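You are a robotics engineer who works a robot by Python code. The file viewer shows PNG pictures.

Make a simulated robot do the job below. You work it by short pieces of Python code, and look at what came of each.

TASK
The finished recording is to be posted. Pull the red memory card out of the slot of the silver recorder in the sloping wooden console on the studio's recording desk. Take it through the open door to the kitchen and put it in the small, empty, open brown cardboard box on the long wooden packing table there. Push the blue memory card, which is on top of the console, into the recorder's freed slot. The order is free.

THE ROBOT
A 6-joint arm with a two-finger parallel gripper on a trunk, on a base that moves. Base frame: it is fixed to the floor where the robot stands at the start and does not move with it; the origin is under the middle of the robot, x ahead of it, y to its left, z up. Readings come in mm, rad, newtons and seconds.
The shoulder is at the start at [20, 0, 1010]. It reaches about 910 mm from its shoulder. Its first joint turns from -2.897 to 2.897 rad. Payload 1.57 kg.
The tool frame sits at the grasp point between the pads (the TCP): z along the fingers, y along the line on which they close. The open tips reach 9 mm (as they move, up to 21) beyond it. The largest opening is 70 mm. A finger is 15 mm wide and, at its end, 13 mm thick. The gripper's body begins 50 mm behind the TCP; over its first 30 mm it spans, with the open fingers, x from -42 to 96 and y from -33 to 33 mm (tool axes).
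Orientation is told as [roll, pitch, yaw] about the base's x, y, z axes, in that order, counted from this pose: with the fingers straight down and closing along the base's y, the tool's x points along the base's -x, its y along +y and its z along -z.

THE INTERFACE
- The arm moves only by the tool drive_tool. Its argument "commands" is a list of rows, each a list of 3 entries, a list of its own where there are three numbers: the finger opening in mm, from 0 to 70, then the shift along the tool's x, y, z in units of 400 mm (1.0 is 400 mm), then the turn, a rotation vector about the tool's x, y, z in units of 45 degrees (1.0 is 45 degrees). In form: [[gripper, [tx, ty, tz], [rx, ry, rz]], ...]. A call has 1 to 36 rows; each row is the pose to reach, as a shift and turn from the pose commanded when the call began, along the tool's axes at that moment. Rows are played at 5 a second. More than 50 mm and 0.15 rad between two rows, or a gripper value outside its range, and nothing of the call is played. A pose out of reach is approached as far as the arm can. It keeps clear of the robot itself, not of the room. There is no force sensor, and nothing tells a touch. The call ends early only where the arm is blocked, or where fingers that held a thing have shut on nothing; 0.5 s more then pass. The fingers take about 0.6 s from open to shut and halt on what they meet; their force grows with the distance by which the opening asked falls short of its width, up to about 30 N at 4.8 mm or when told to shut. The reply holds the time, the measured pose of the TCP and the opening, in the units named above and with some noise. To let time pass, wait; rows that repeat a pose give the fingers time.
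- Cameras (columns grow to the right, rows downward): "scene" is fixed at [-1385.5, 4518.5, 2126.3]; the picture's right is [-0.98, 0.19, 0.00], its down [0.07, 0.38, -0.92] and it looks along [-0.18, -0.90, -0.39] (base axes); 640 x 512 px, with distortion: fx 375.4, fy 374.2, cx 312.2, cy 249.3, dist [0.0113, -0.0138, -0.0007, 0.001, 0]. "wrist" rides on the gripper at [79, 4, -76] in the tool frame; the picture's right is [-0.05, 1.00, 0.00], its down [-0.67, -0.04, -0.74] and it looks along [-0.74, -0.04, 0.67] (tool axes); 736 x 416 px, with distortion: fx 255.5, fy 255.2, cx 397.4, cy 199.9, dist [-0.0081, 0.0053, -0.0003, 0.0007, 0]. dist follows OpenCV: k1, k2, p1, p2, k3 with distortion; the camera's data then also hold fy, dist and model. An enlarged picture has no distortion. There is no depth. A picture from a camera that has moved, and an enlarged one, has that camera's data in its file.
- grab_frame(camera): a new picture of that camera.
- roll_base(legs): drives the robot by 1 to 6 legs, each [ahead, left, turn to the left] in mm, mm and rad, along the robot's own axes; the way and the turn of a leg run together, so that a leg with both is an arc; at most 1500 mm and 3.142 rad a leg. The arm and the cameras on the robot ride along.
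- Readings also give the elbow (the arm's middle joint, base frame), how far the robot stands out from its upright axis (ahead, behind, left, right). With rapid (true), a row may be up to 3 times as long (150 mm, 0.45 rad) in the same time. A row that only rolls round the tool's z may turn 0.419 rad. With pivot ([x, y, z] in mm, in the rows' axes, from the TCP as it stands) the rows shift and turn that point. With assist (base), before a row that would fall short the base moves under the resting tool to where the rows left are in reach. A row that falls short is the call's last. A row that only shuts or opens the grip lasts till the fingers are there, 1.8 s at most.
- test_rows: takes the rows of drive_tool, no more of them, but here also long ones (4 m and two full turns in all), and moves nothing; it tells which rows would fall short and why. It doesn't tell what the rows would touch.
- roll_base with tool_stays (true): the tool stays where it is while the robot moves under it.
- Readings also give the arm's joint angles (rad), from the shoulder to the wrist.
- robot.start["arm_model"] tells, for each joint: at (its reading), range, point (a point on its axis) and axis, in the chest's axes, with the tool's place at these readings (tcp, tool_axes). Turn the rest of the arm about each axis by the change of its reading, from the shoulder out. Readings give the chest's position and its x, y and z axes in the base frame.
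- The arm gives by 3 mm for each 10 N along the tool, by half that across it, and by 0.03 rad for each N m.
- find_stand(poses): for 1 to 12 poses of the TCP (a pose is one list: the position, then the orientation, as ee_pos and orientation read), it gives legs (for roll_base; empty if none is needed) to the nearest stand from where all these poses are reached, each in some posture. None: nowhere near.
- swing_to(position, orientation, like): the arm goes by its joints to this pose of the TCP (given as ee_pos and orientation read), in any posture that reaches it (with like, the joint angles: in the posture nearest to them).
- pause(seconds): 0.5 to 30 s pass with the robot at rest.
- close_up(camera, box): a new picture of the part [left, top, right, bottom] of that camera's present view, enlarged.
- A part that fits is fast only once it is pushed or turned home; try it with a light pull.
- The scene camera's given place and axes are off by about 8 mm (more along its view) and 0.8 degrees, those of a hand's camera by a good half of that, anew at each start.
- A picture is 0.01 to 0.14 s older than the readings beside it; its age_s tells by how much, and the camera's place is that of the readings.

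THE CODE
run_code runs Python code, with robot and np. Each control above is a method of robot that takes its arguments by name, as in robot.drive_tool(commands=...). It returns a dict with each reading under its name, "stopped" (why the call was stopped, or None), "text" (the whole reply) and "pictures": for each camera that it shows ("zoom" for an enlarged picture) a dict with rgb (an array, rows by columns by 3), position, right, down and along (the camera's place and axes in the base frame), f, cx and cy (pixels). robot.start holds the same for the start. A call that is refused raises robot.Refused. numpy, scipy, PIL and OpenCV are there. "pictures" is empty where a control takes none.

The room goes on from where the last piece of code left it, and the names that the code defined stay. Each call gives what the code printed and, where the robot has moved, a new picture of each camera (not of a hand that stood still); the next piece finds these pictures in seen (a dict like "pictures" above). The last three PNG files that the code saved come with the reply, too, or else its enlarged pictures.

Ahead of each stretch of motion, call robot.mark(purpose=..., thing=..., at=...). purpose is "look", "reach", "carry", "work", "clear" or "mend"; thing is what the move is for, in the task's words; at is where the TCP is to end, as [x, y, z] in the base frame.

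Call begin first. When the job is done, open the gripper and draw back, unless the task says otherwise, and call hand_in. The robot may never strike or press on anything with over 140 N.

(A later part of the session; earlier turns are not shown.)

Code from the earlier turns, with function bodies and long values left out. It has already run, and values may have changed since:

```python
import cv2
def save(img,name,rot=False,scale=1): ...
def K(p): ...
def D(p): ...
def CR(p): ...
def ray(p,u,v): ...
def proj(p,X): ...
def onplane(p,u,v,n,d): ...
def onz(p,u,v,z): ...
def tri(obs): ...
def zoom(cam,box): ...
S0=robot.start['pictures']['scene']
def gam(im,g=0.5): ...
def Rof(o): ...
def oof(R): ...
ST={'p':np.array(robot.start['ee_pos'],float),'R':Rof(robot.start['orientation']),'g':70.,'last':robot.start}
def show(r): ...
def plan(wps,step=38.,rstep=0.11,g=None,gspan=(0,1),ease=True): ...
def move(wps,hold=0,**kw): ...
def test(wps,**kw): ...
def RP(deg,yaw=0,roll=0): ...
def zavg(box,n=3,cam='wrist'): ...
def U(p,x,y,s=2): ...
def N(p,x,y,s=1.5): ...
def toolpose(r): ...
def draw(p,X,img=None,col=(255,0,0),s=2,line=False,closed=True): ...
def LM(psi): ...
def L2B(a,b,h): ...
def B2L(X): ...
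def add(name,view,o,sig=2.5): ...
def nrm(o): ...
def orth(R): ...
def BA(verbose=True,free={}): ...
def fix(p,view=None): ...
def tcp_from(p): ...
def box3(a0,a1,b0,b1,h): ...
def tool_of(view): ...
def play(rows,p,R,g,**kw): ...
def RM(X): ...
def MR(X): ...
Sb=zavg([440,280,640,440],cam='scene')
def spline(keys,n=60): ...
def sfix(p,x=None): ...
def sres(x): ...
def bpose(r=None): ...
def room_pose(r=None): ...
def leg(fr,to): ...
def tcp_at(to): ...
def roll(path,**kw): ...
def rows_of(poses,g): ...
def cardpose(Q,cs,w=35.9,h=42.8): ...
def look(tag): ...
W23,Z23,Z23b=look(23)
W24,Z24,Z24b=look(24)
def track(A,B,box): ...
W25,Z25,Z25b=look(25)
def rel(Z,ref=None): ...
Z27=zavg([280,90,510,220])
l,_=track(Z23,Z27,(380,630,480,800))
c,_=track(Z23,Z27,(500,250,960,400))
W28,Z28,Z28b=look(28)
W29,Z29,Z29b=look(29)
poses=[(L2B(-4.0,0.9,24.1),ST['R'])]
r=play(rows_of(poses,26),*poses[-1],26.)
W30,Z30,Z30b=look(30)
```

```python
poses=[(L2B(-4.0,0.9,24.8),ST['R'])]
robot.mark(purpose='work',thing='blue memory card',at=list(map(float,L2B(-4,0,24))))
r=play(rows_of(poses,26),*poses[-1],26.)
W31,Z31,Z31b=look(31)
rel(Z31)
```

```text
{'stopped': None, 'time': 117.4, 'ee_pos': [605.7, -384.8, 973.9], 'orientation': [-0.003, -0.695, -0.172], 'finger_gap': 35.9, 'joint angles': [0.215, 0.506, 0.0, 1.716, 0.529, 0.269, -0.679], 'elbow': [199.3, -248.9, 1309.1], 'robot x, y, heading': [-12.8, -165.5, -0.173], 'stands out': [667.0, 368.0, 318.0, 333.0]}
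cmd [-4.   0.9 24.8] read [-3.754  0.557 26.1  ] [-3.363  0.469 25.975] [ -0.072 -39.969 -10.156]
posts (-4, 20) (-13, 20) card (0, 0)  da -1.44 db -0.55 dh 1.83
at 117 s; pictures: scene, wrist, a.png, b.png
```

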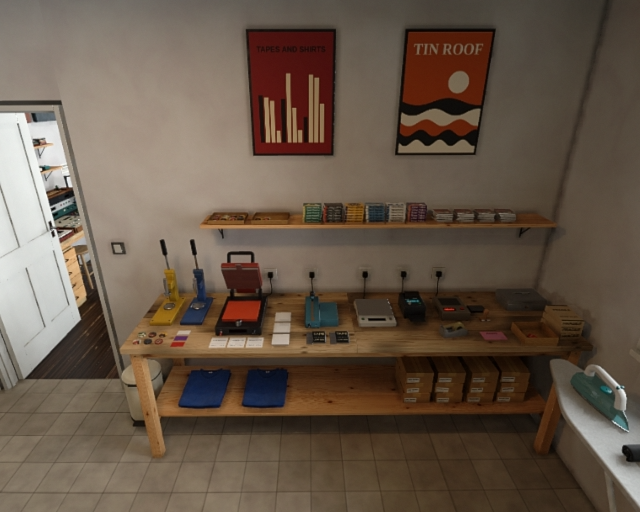

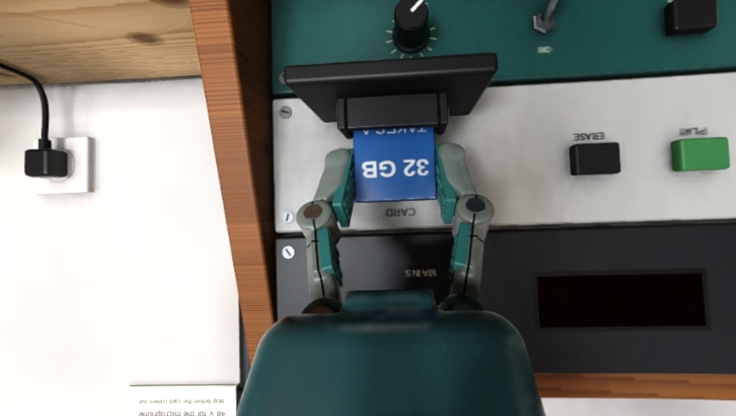

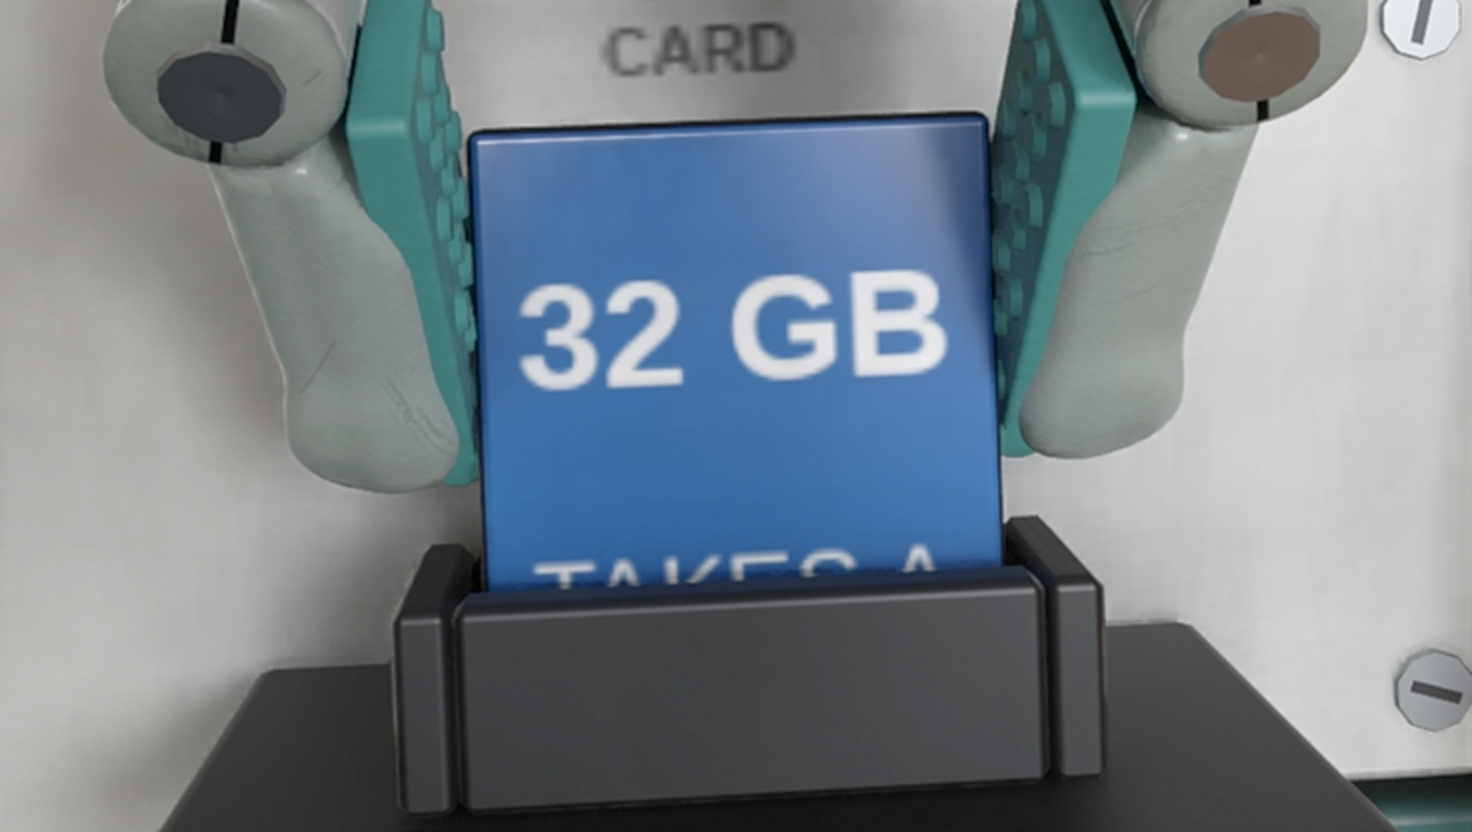

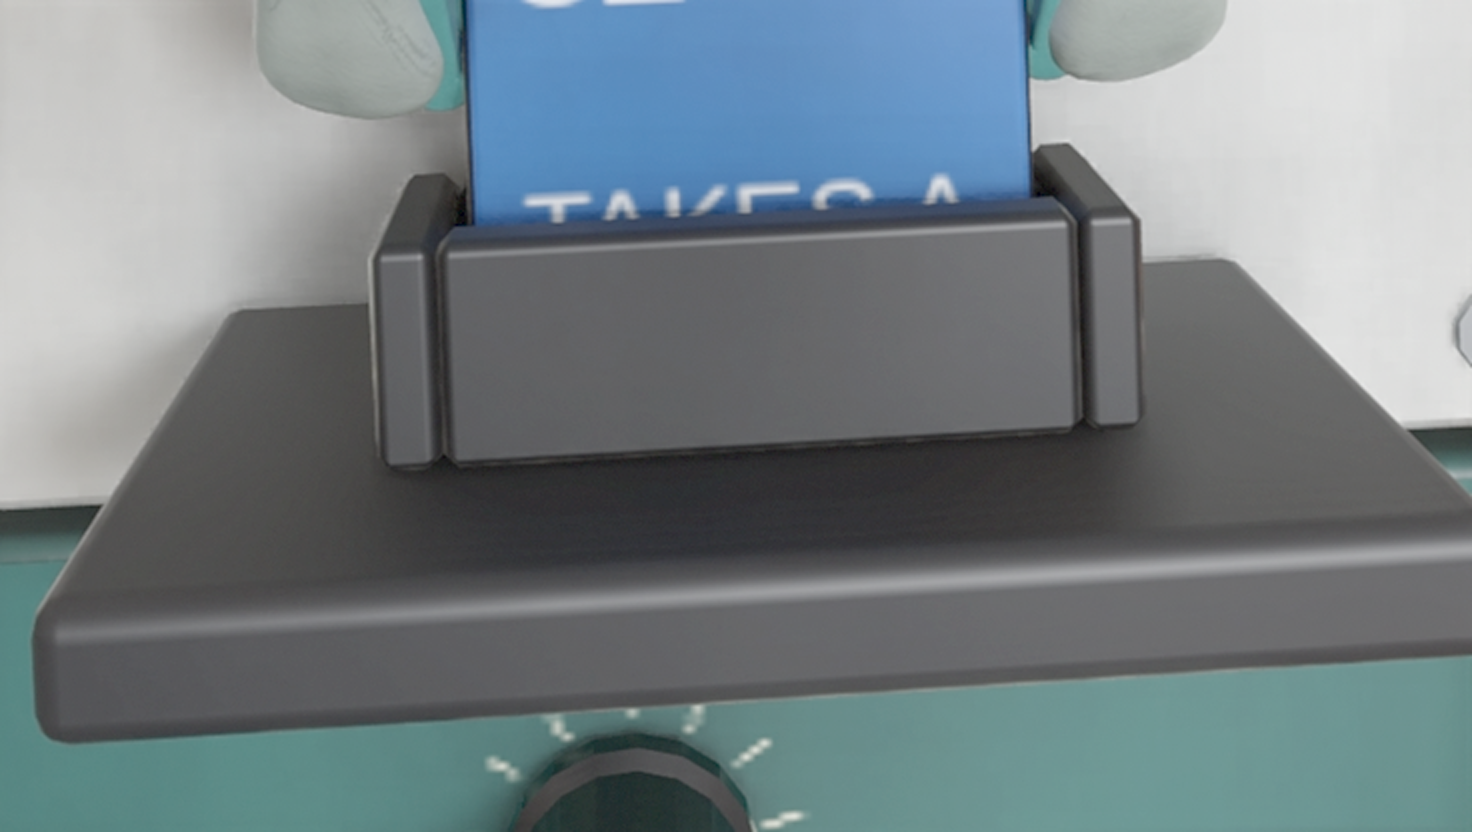

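```python
poses=[(L2B(*l),ST['R']) for l in [(-3.9,1.1,30),(-4.0,1.2,38),(-4.0,1.2,46),(-4.0,1.2,51)]]
robot.mark(purpose='work',thing='blue memory card',at=list(map(float,poses[-1][0])))
r=play(rows_of(poses,26),*poses[-1],26.)
Z32=zavg([280,90,510,220]);c,_=track(Z24,Z32,(500,250,960,400));print('card',c);assert abs(c[1])<4
poses=[(L2B(*l),ST['R']) for l in [(-3.9,0.9,46),(-3.8,0.8,41),(-3.8,0.8,37.5),(-3.8,0.8,34.5),(-3.8,0.8,31.2)]]
robot.mark(purpose='work',thing='blue memory card',at=list(map(float,L2B(-3.8,0,24))))
r=play(rows_of(poses,26),*poses[-1],26.)
Z33=zavg([280,90,510,220]);l,_=track(Z23,Z33,(380,630,480,800));c,_=track(Z23,Z33,(500,250,960,400));print(l,c)
if abs(l[1])<20 and abs(c[1])<4 and not r['stopped']:
    poses=[(L2B(*l),ST['R']) for l in [(-3.9,0.9,27.5),(-3.9,0.9,24),(-3.8,0.9,21),(-3.6,0.9,18.5),(-3.4,0.9,16)]]
    r=play(rows_of(poses,26),*poses[-1],26.)
W34,Z34,Z34b=look(34)
rel(Z34)
```

```text
{'stopped': None, 'time': 118.6, 'ee_pos': [605.6, -385.0, 998.7], 'orientation': [-0.003, -0.695, -0.172], 'finger_gap': 35.9, 'joint angles': [0.213, 0.469, 0.0, 1.691, 0.433, 0.323, -0.578], 'elbow': [187.5, -243.9, 1314.5], 'robot x, y, heading': [-12.8, -165.5, -0.173], 'stands out': [667.0, 368.0, 318.0, 333.0]}
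card (0, 0)
{'stopped': None, 'time': 119.9, 'ee_pos': [604.5, -386.5, 980.4], 'orientation': [-0.005, -0.695, -0.172], 'finger_gap': 35.9, 'joint angles': [0.215, 0.496, 0.0, 1.714, 0.503, 0.281, -0.654], 'elbow': [198.5, -246.6, 1309.6], 'robot x, y, heading': [-12.8, -165.5, -0.173], 'stands out': [666.0, 368.0, 318.0, 333.0]}
(6, -10) (0, 0)
{'stopped': None, 'time': 121.1, 'ee_pos': [606.1, -387.0, 972.0], 'orientation': [-0.005, -0.703, -0.172], 'finger_gap': 35.9, 'joint angles': [0.215, 0.511, 0.0, 1.719, 0.56, 0.257, -0.71], 'elbow': [198.8, -247.4, 1307.2], 'robot x, y, heading': [-12.8, -165.5, -0.173], 'stands out': [667.0, 368.0, 318.0, 333.0]}
cmd [-3.4  0.9 16. ] read [-2.978 -1.54  24.2  ] [-3.158  0.366 24.588] [ -0.086 -40.341 -10.054]
posts (-12, -4) (-14, -3) card (0, 0)  da -0.32 db -0.84 dh -0.11
at 121 s; pictures: scene, wrist, a.png, b.png
```

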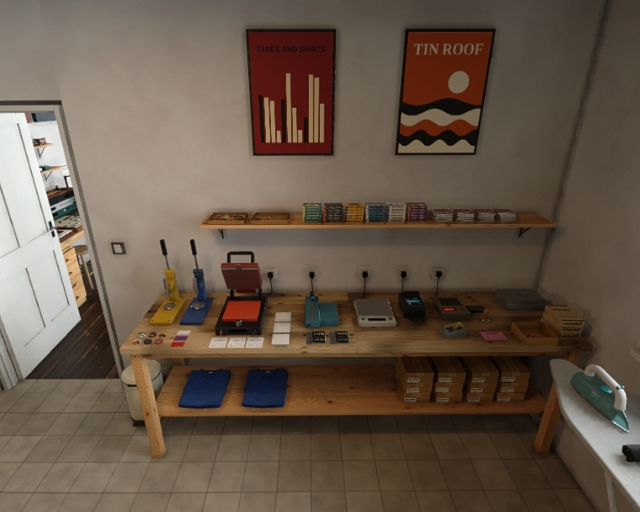

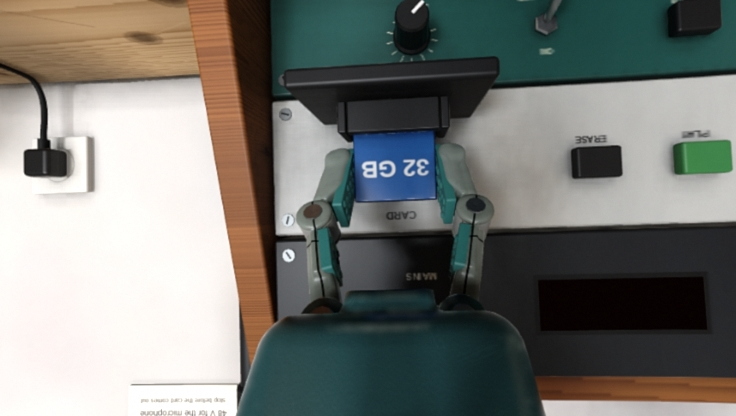

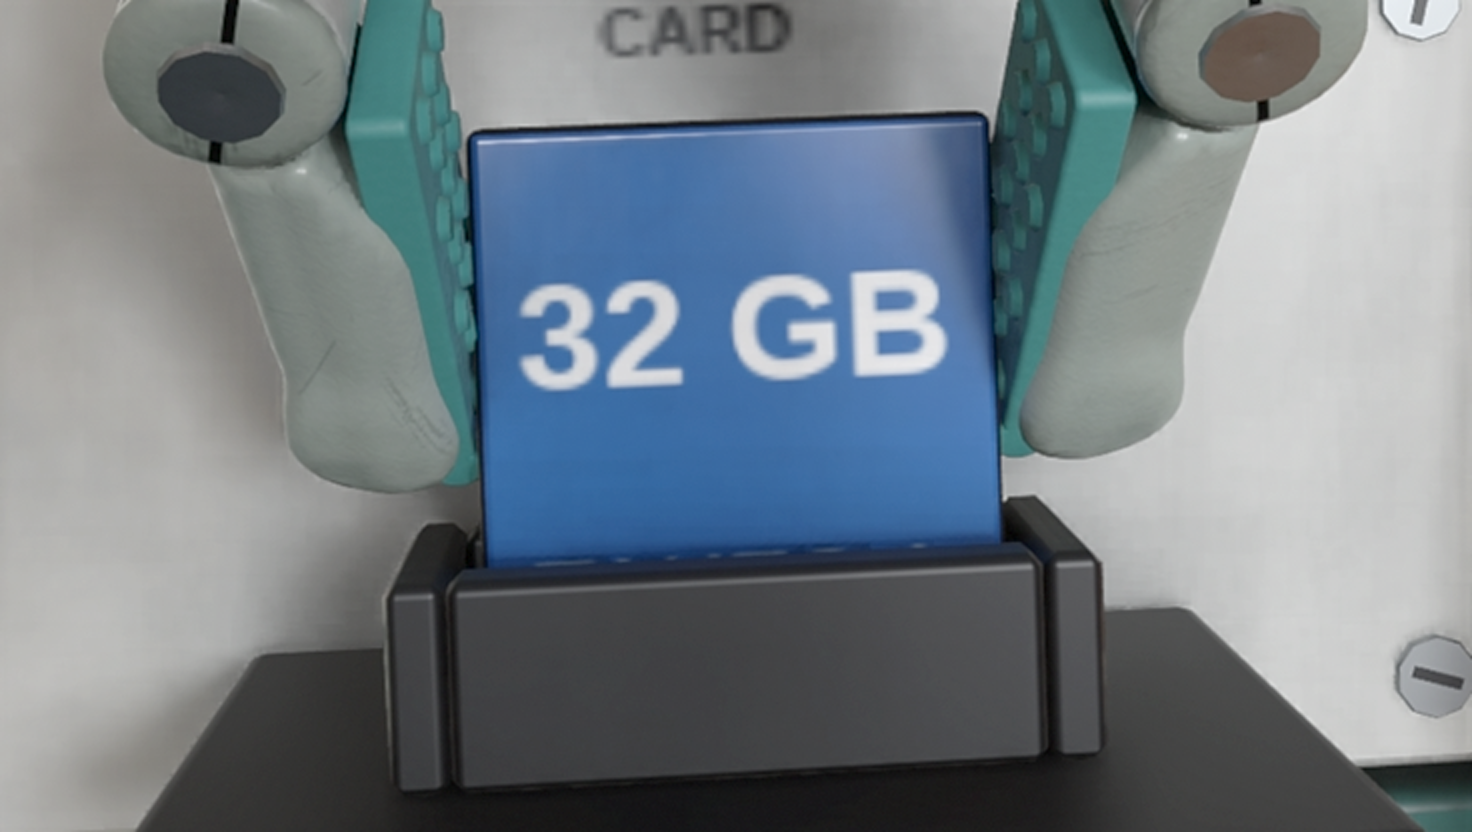

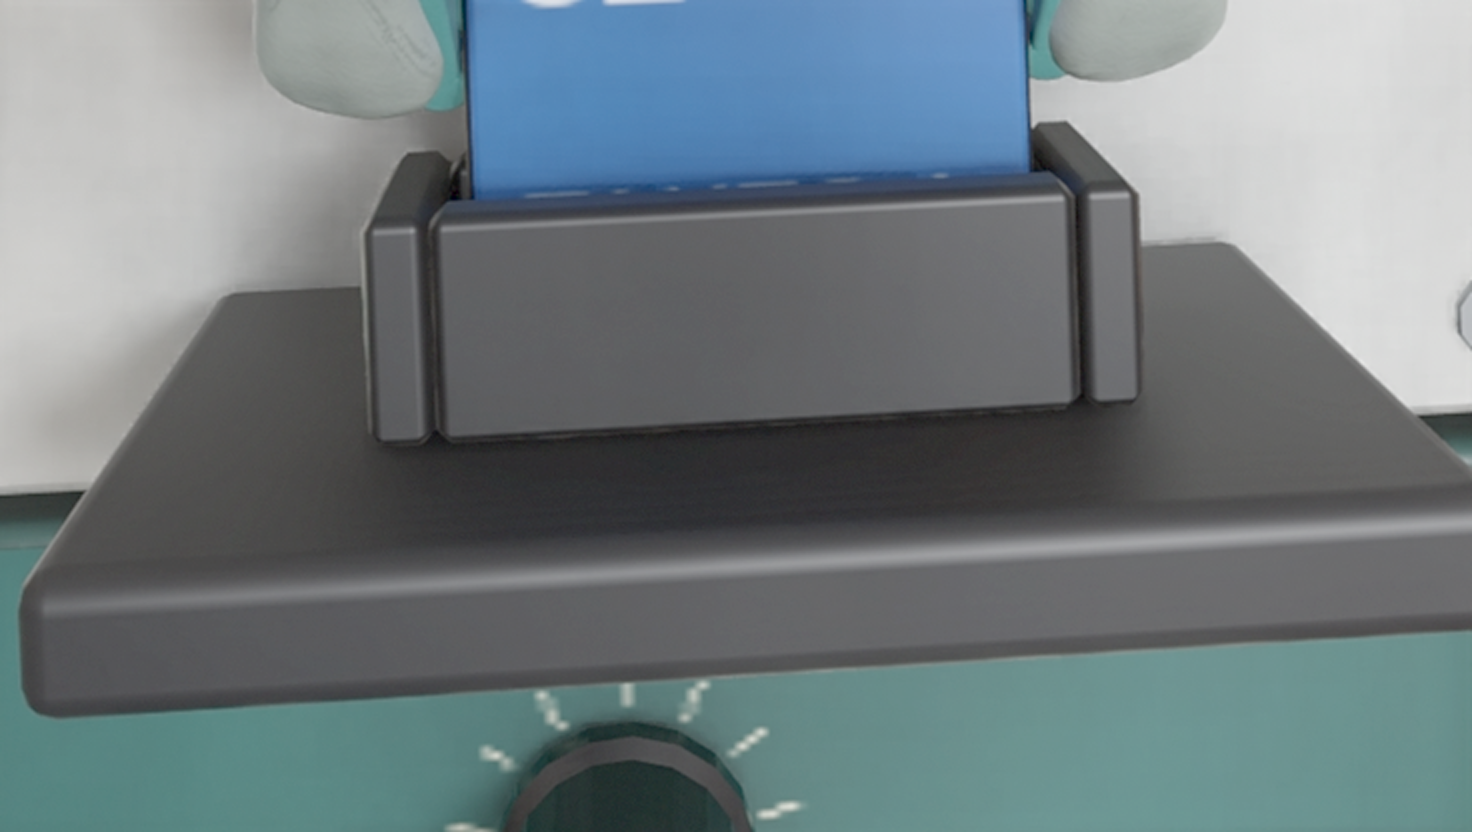

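```python
end=L2B(-105,8,120)
robot.mark(purpose='clear',thing='blue memory card',at=list(map(float,end)))
poses=[(L2B(*l),ST['R']) for l in [(-3.4,0.8,19),(-3.4,0.7,21.5)]]
rows=rows_of(poses,26);rows.append([52.,rows[-1][1],rows[-1][2]])
r=play(rows,*poses[-1],52.)
Z35=zavg([280,90,510,220]);rel(Z35);save(gam(Z35['rgb'],.7),'a.png',rot=True,scale=2)
assert r['finger_gap']>48
p0=ST['p'].copy()
poses=[(p0+(end-p0)*s,ST['R']) for s in (.06,.18,.36,.58,.78,.93,1)]
rows=rows_of(poses,52)
for q in rows[3:]: q[0]=70.
r=play(rows,*poses[-1],70.)
W36=robot.grab_frame(camera='wrist')['pictures']['wrist']
uv=proj(fix(W36),L2B(0,0,8))[0]
Z36=zavg([uv[0]-75,max(0,uv[1]-45),uv[0]+75,uv[1]+45]);save(gam(Z36['rgb'],.6),'b.png',rot=True,scale=2)
Sf=zavg([470,275,640,411],cam='scene');save(gam(Sf['rgb'],.6),'c.png',scale=1.5)
```

```text
{'stopped': None, 'time': 122.2, 'ee_pos': [606.7, -385.4, 969.3], 'orientation': [-0.004, -0.694, -0.173], 'finger_gap': 51.8, 'joint angles': [0.213, 0.513, 0.0, 1.716, 0.529, 0.265, -0.679], 'elbow': [199.1, -247.8, 1306.3], 'robot x, y, heading': [-12.8, -165.5, -0.173], 'stands out': [665.0, 368.0, 318.0, 333.0]}
posts (-6, -29) (-9, -27) card (5, -24)  da -0.48 db -0.49 dh -1.64
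{'stopped': None, 'time': 124.2, 'ee_pos': [506.2, -359.8, 1067.7], 'orientation': [-0.004, -0.695, -0.173], 'finger_gap': 70.2, 'joint angles': [0.248, 0.136, 0.0, 1.962, 0.412, 0.393, -0.576], 'elbow': [85.7, -202.7, 1365.1], 'robot x, y, heading': [-12.9, -165.5, -0.173], 'stands out': [558.0, 368.0, 318.0, 333.0]}
at 124 s; pictures: scene, wrist, a.png, b.png, c.png
```

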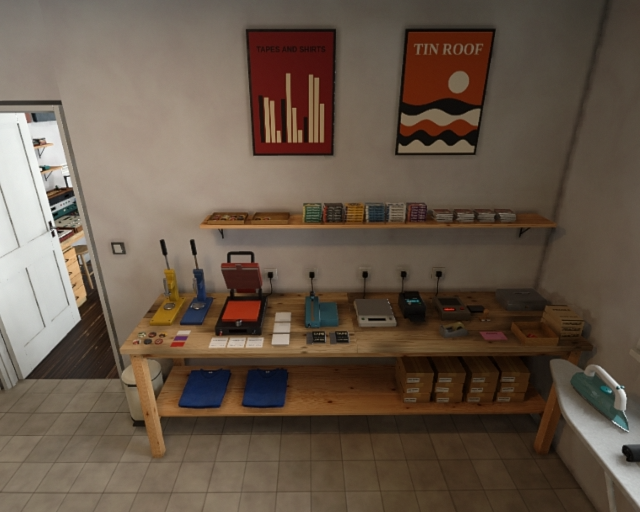

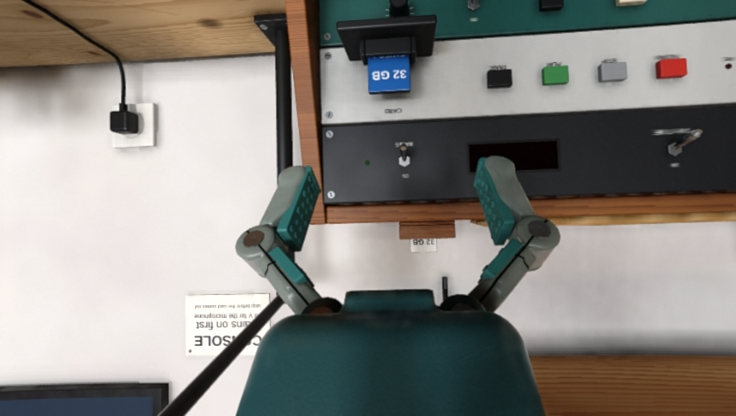

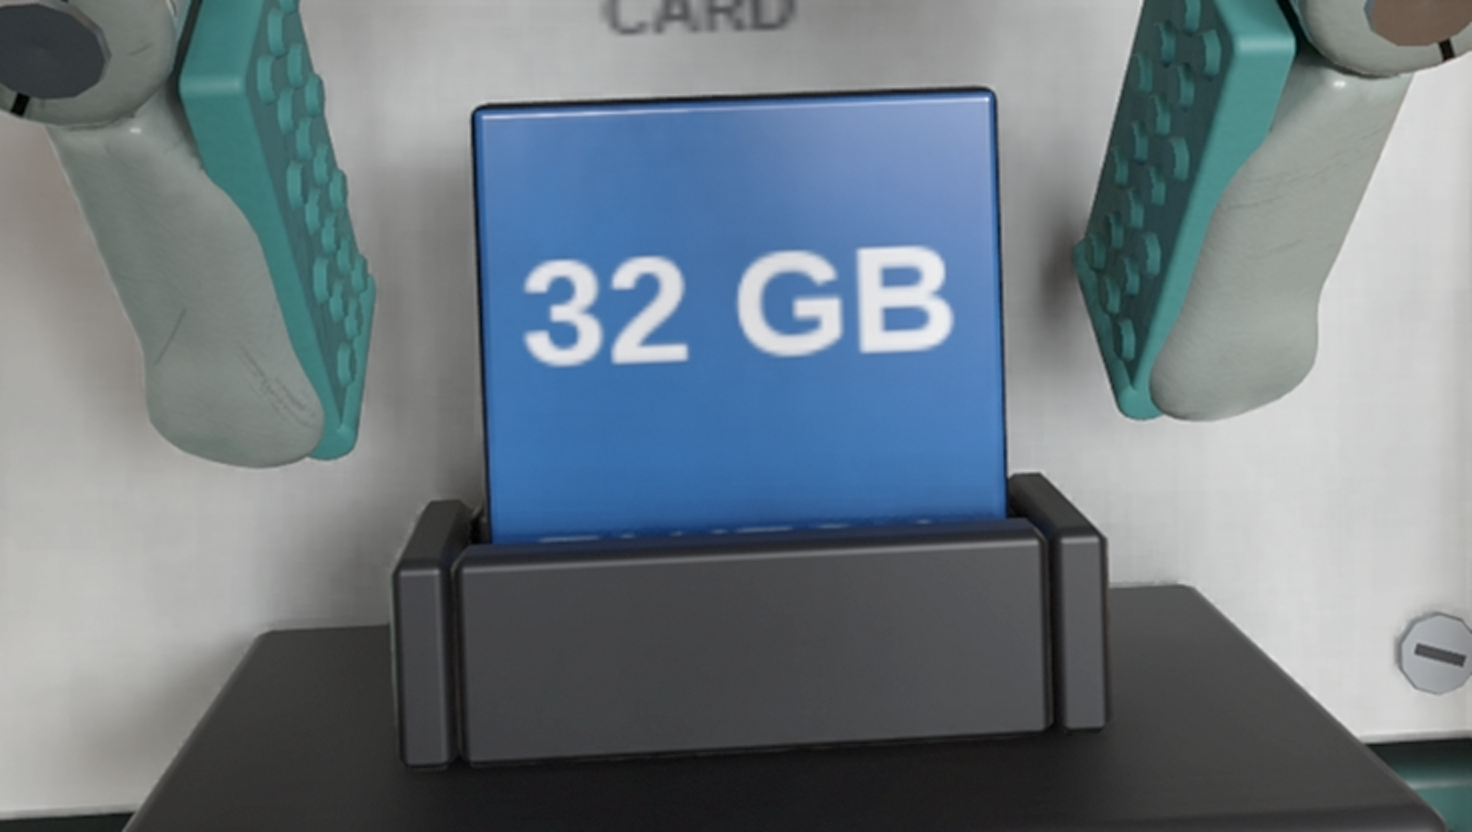

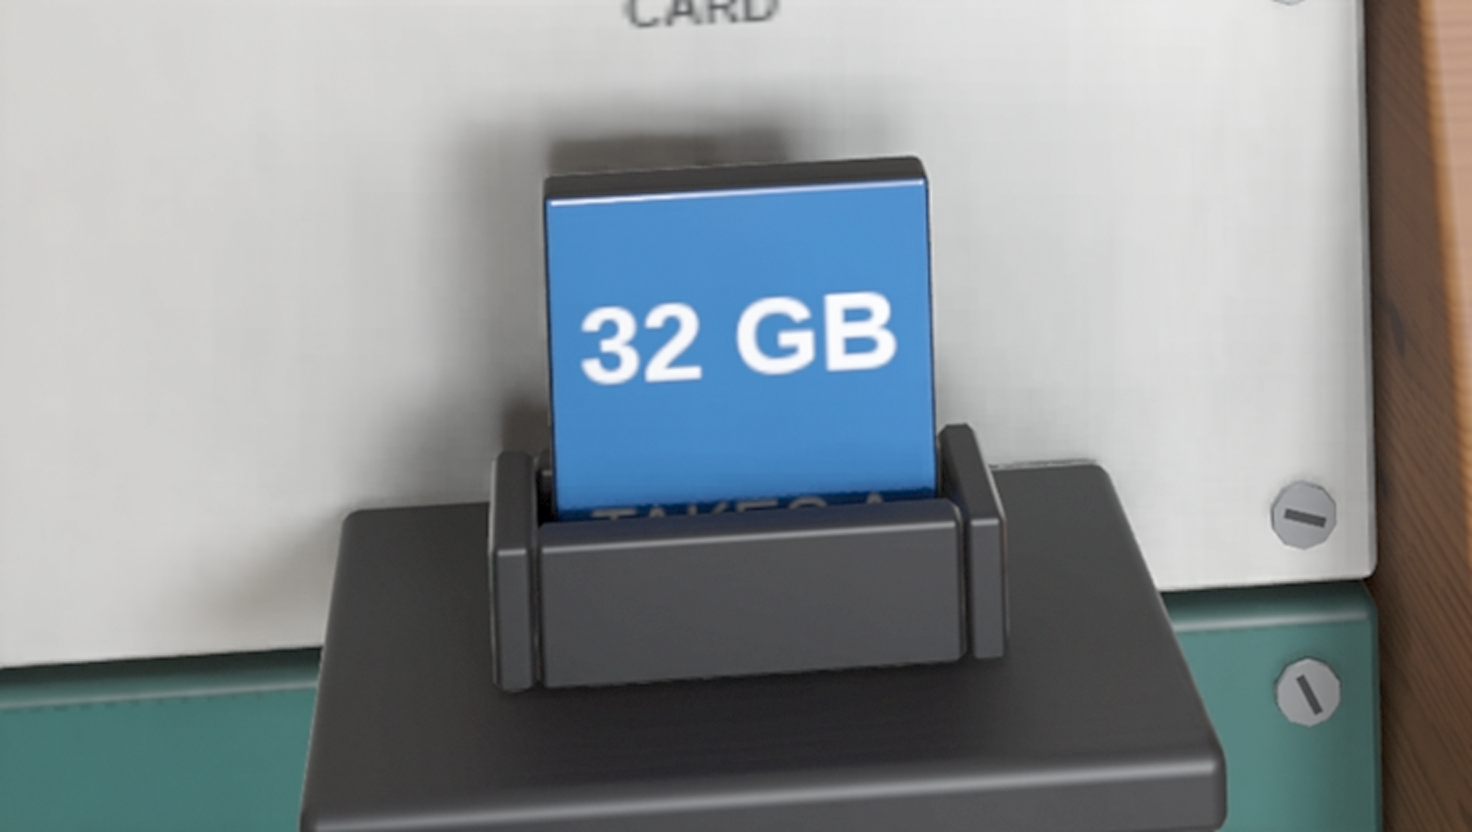

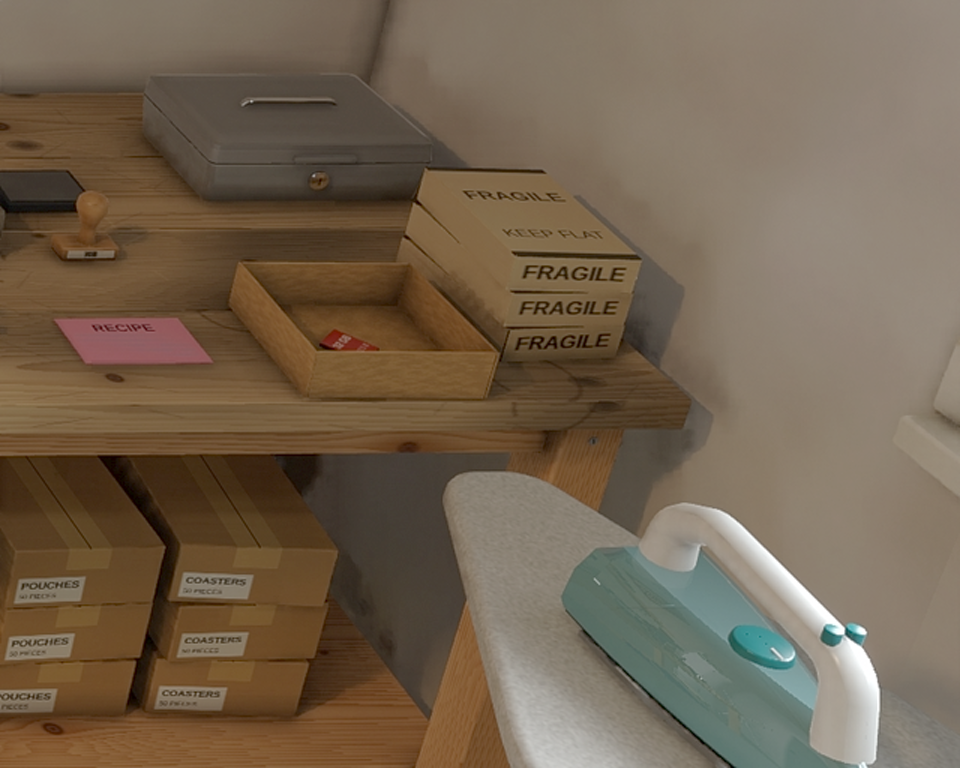

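```python
Sn=robot.grab_frame(camera='scene')['pictures']['scene']
a=cv2.GaussianBlur(S0['rgb'].astype(np.float32),(0,0),1);b=cv2.GaussianBlur(Sn['rgb'].astype(np.float32),(0,0),1)
b*=a.mean((0,1))/b.mean((0,1))
save(np.clip(np.abs(a-b)*8,0,255).astype(np.uint8),'a.png')
save(gam(zoom('wrist',[300,0,736,260])['rgb'],.7),'b.png',rot=True,scale=1.5)
```

```text
at 124 s; pictures: a.png, b.png
```

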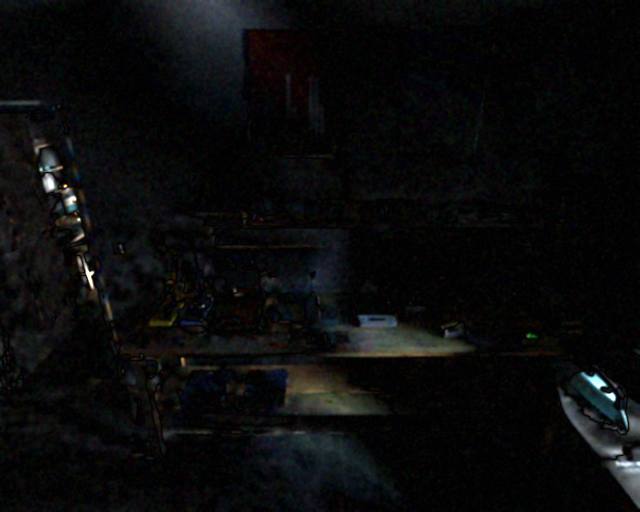

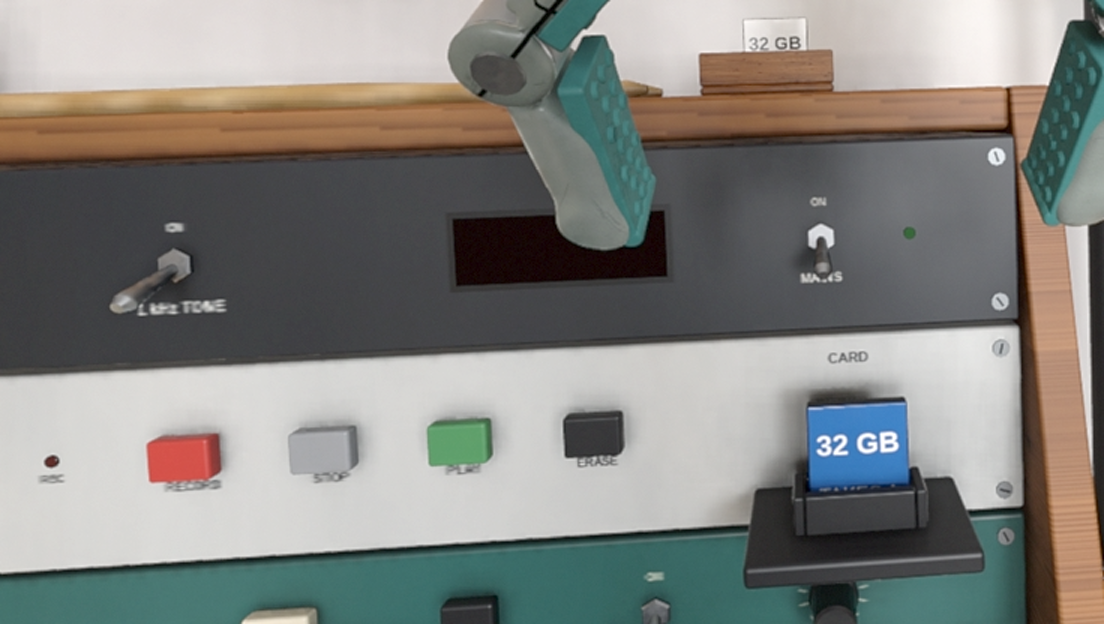

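```python
Sb2=zavg([440,280,640,440],cam='scene')
save(np.hstack([gam(Sb['rgb'],.6),gam(Sb2['rgb'],.6)]),'a.png')
g=lambda Z:cv2.cvtColor(Z['rgb'],cv2.COLOR_RGB2GRAY)
for n,(x0,y0,x1,y1) in {'iron':(410,265,610,490),'board':(335,240,420,300),'box':(220,125,380,215)}.items():
    _,v,_,l=cv2.minMaxLoc(cv2.matchTemplate(g(Sb2),g(Sb)[y0:y1,x0:x1],cv2.TM_CCOEFF_NORMED));print(n,l[0]-x0,l[1]-y0,round(v,3))
```

```text
iron 0 0 0.983
board 0 0 0.746
box 0 0 0.98
at 124 s; pictures: a.png
```

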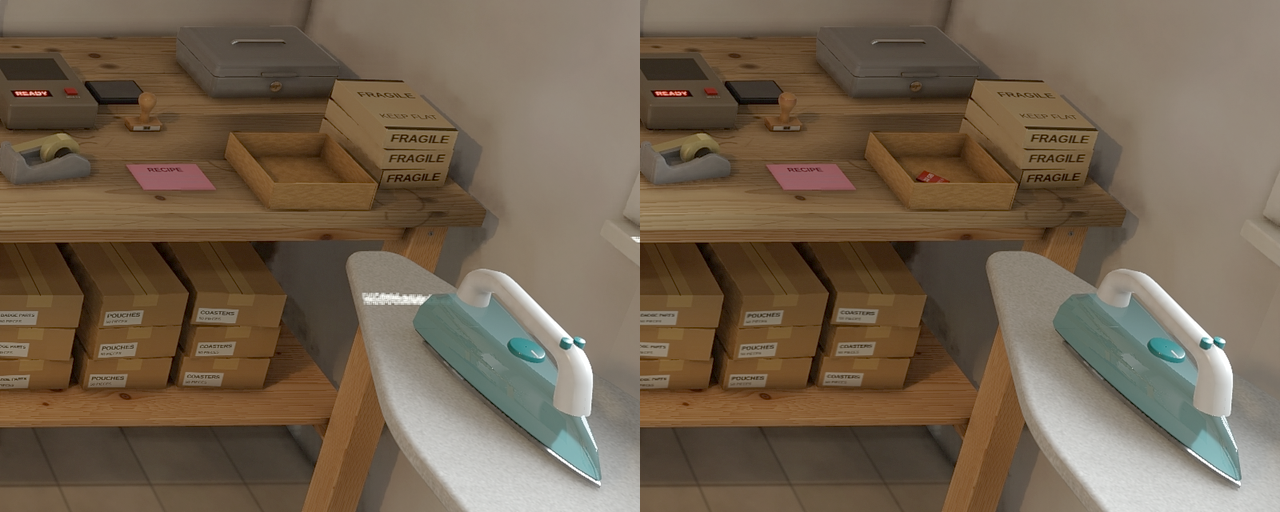

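Request:
hand_in()

```text
Handed in.
```

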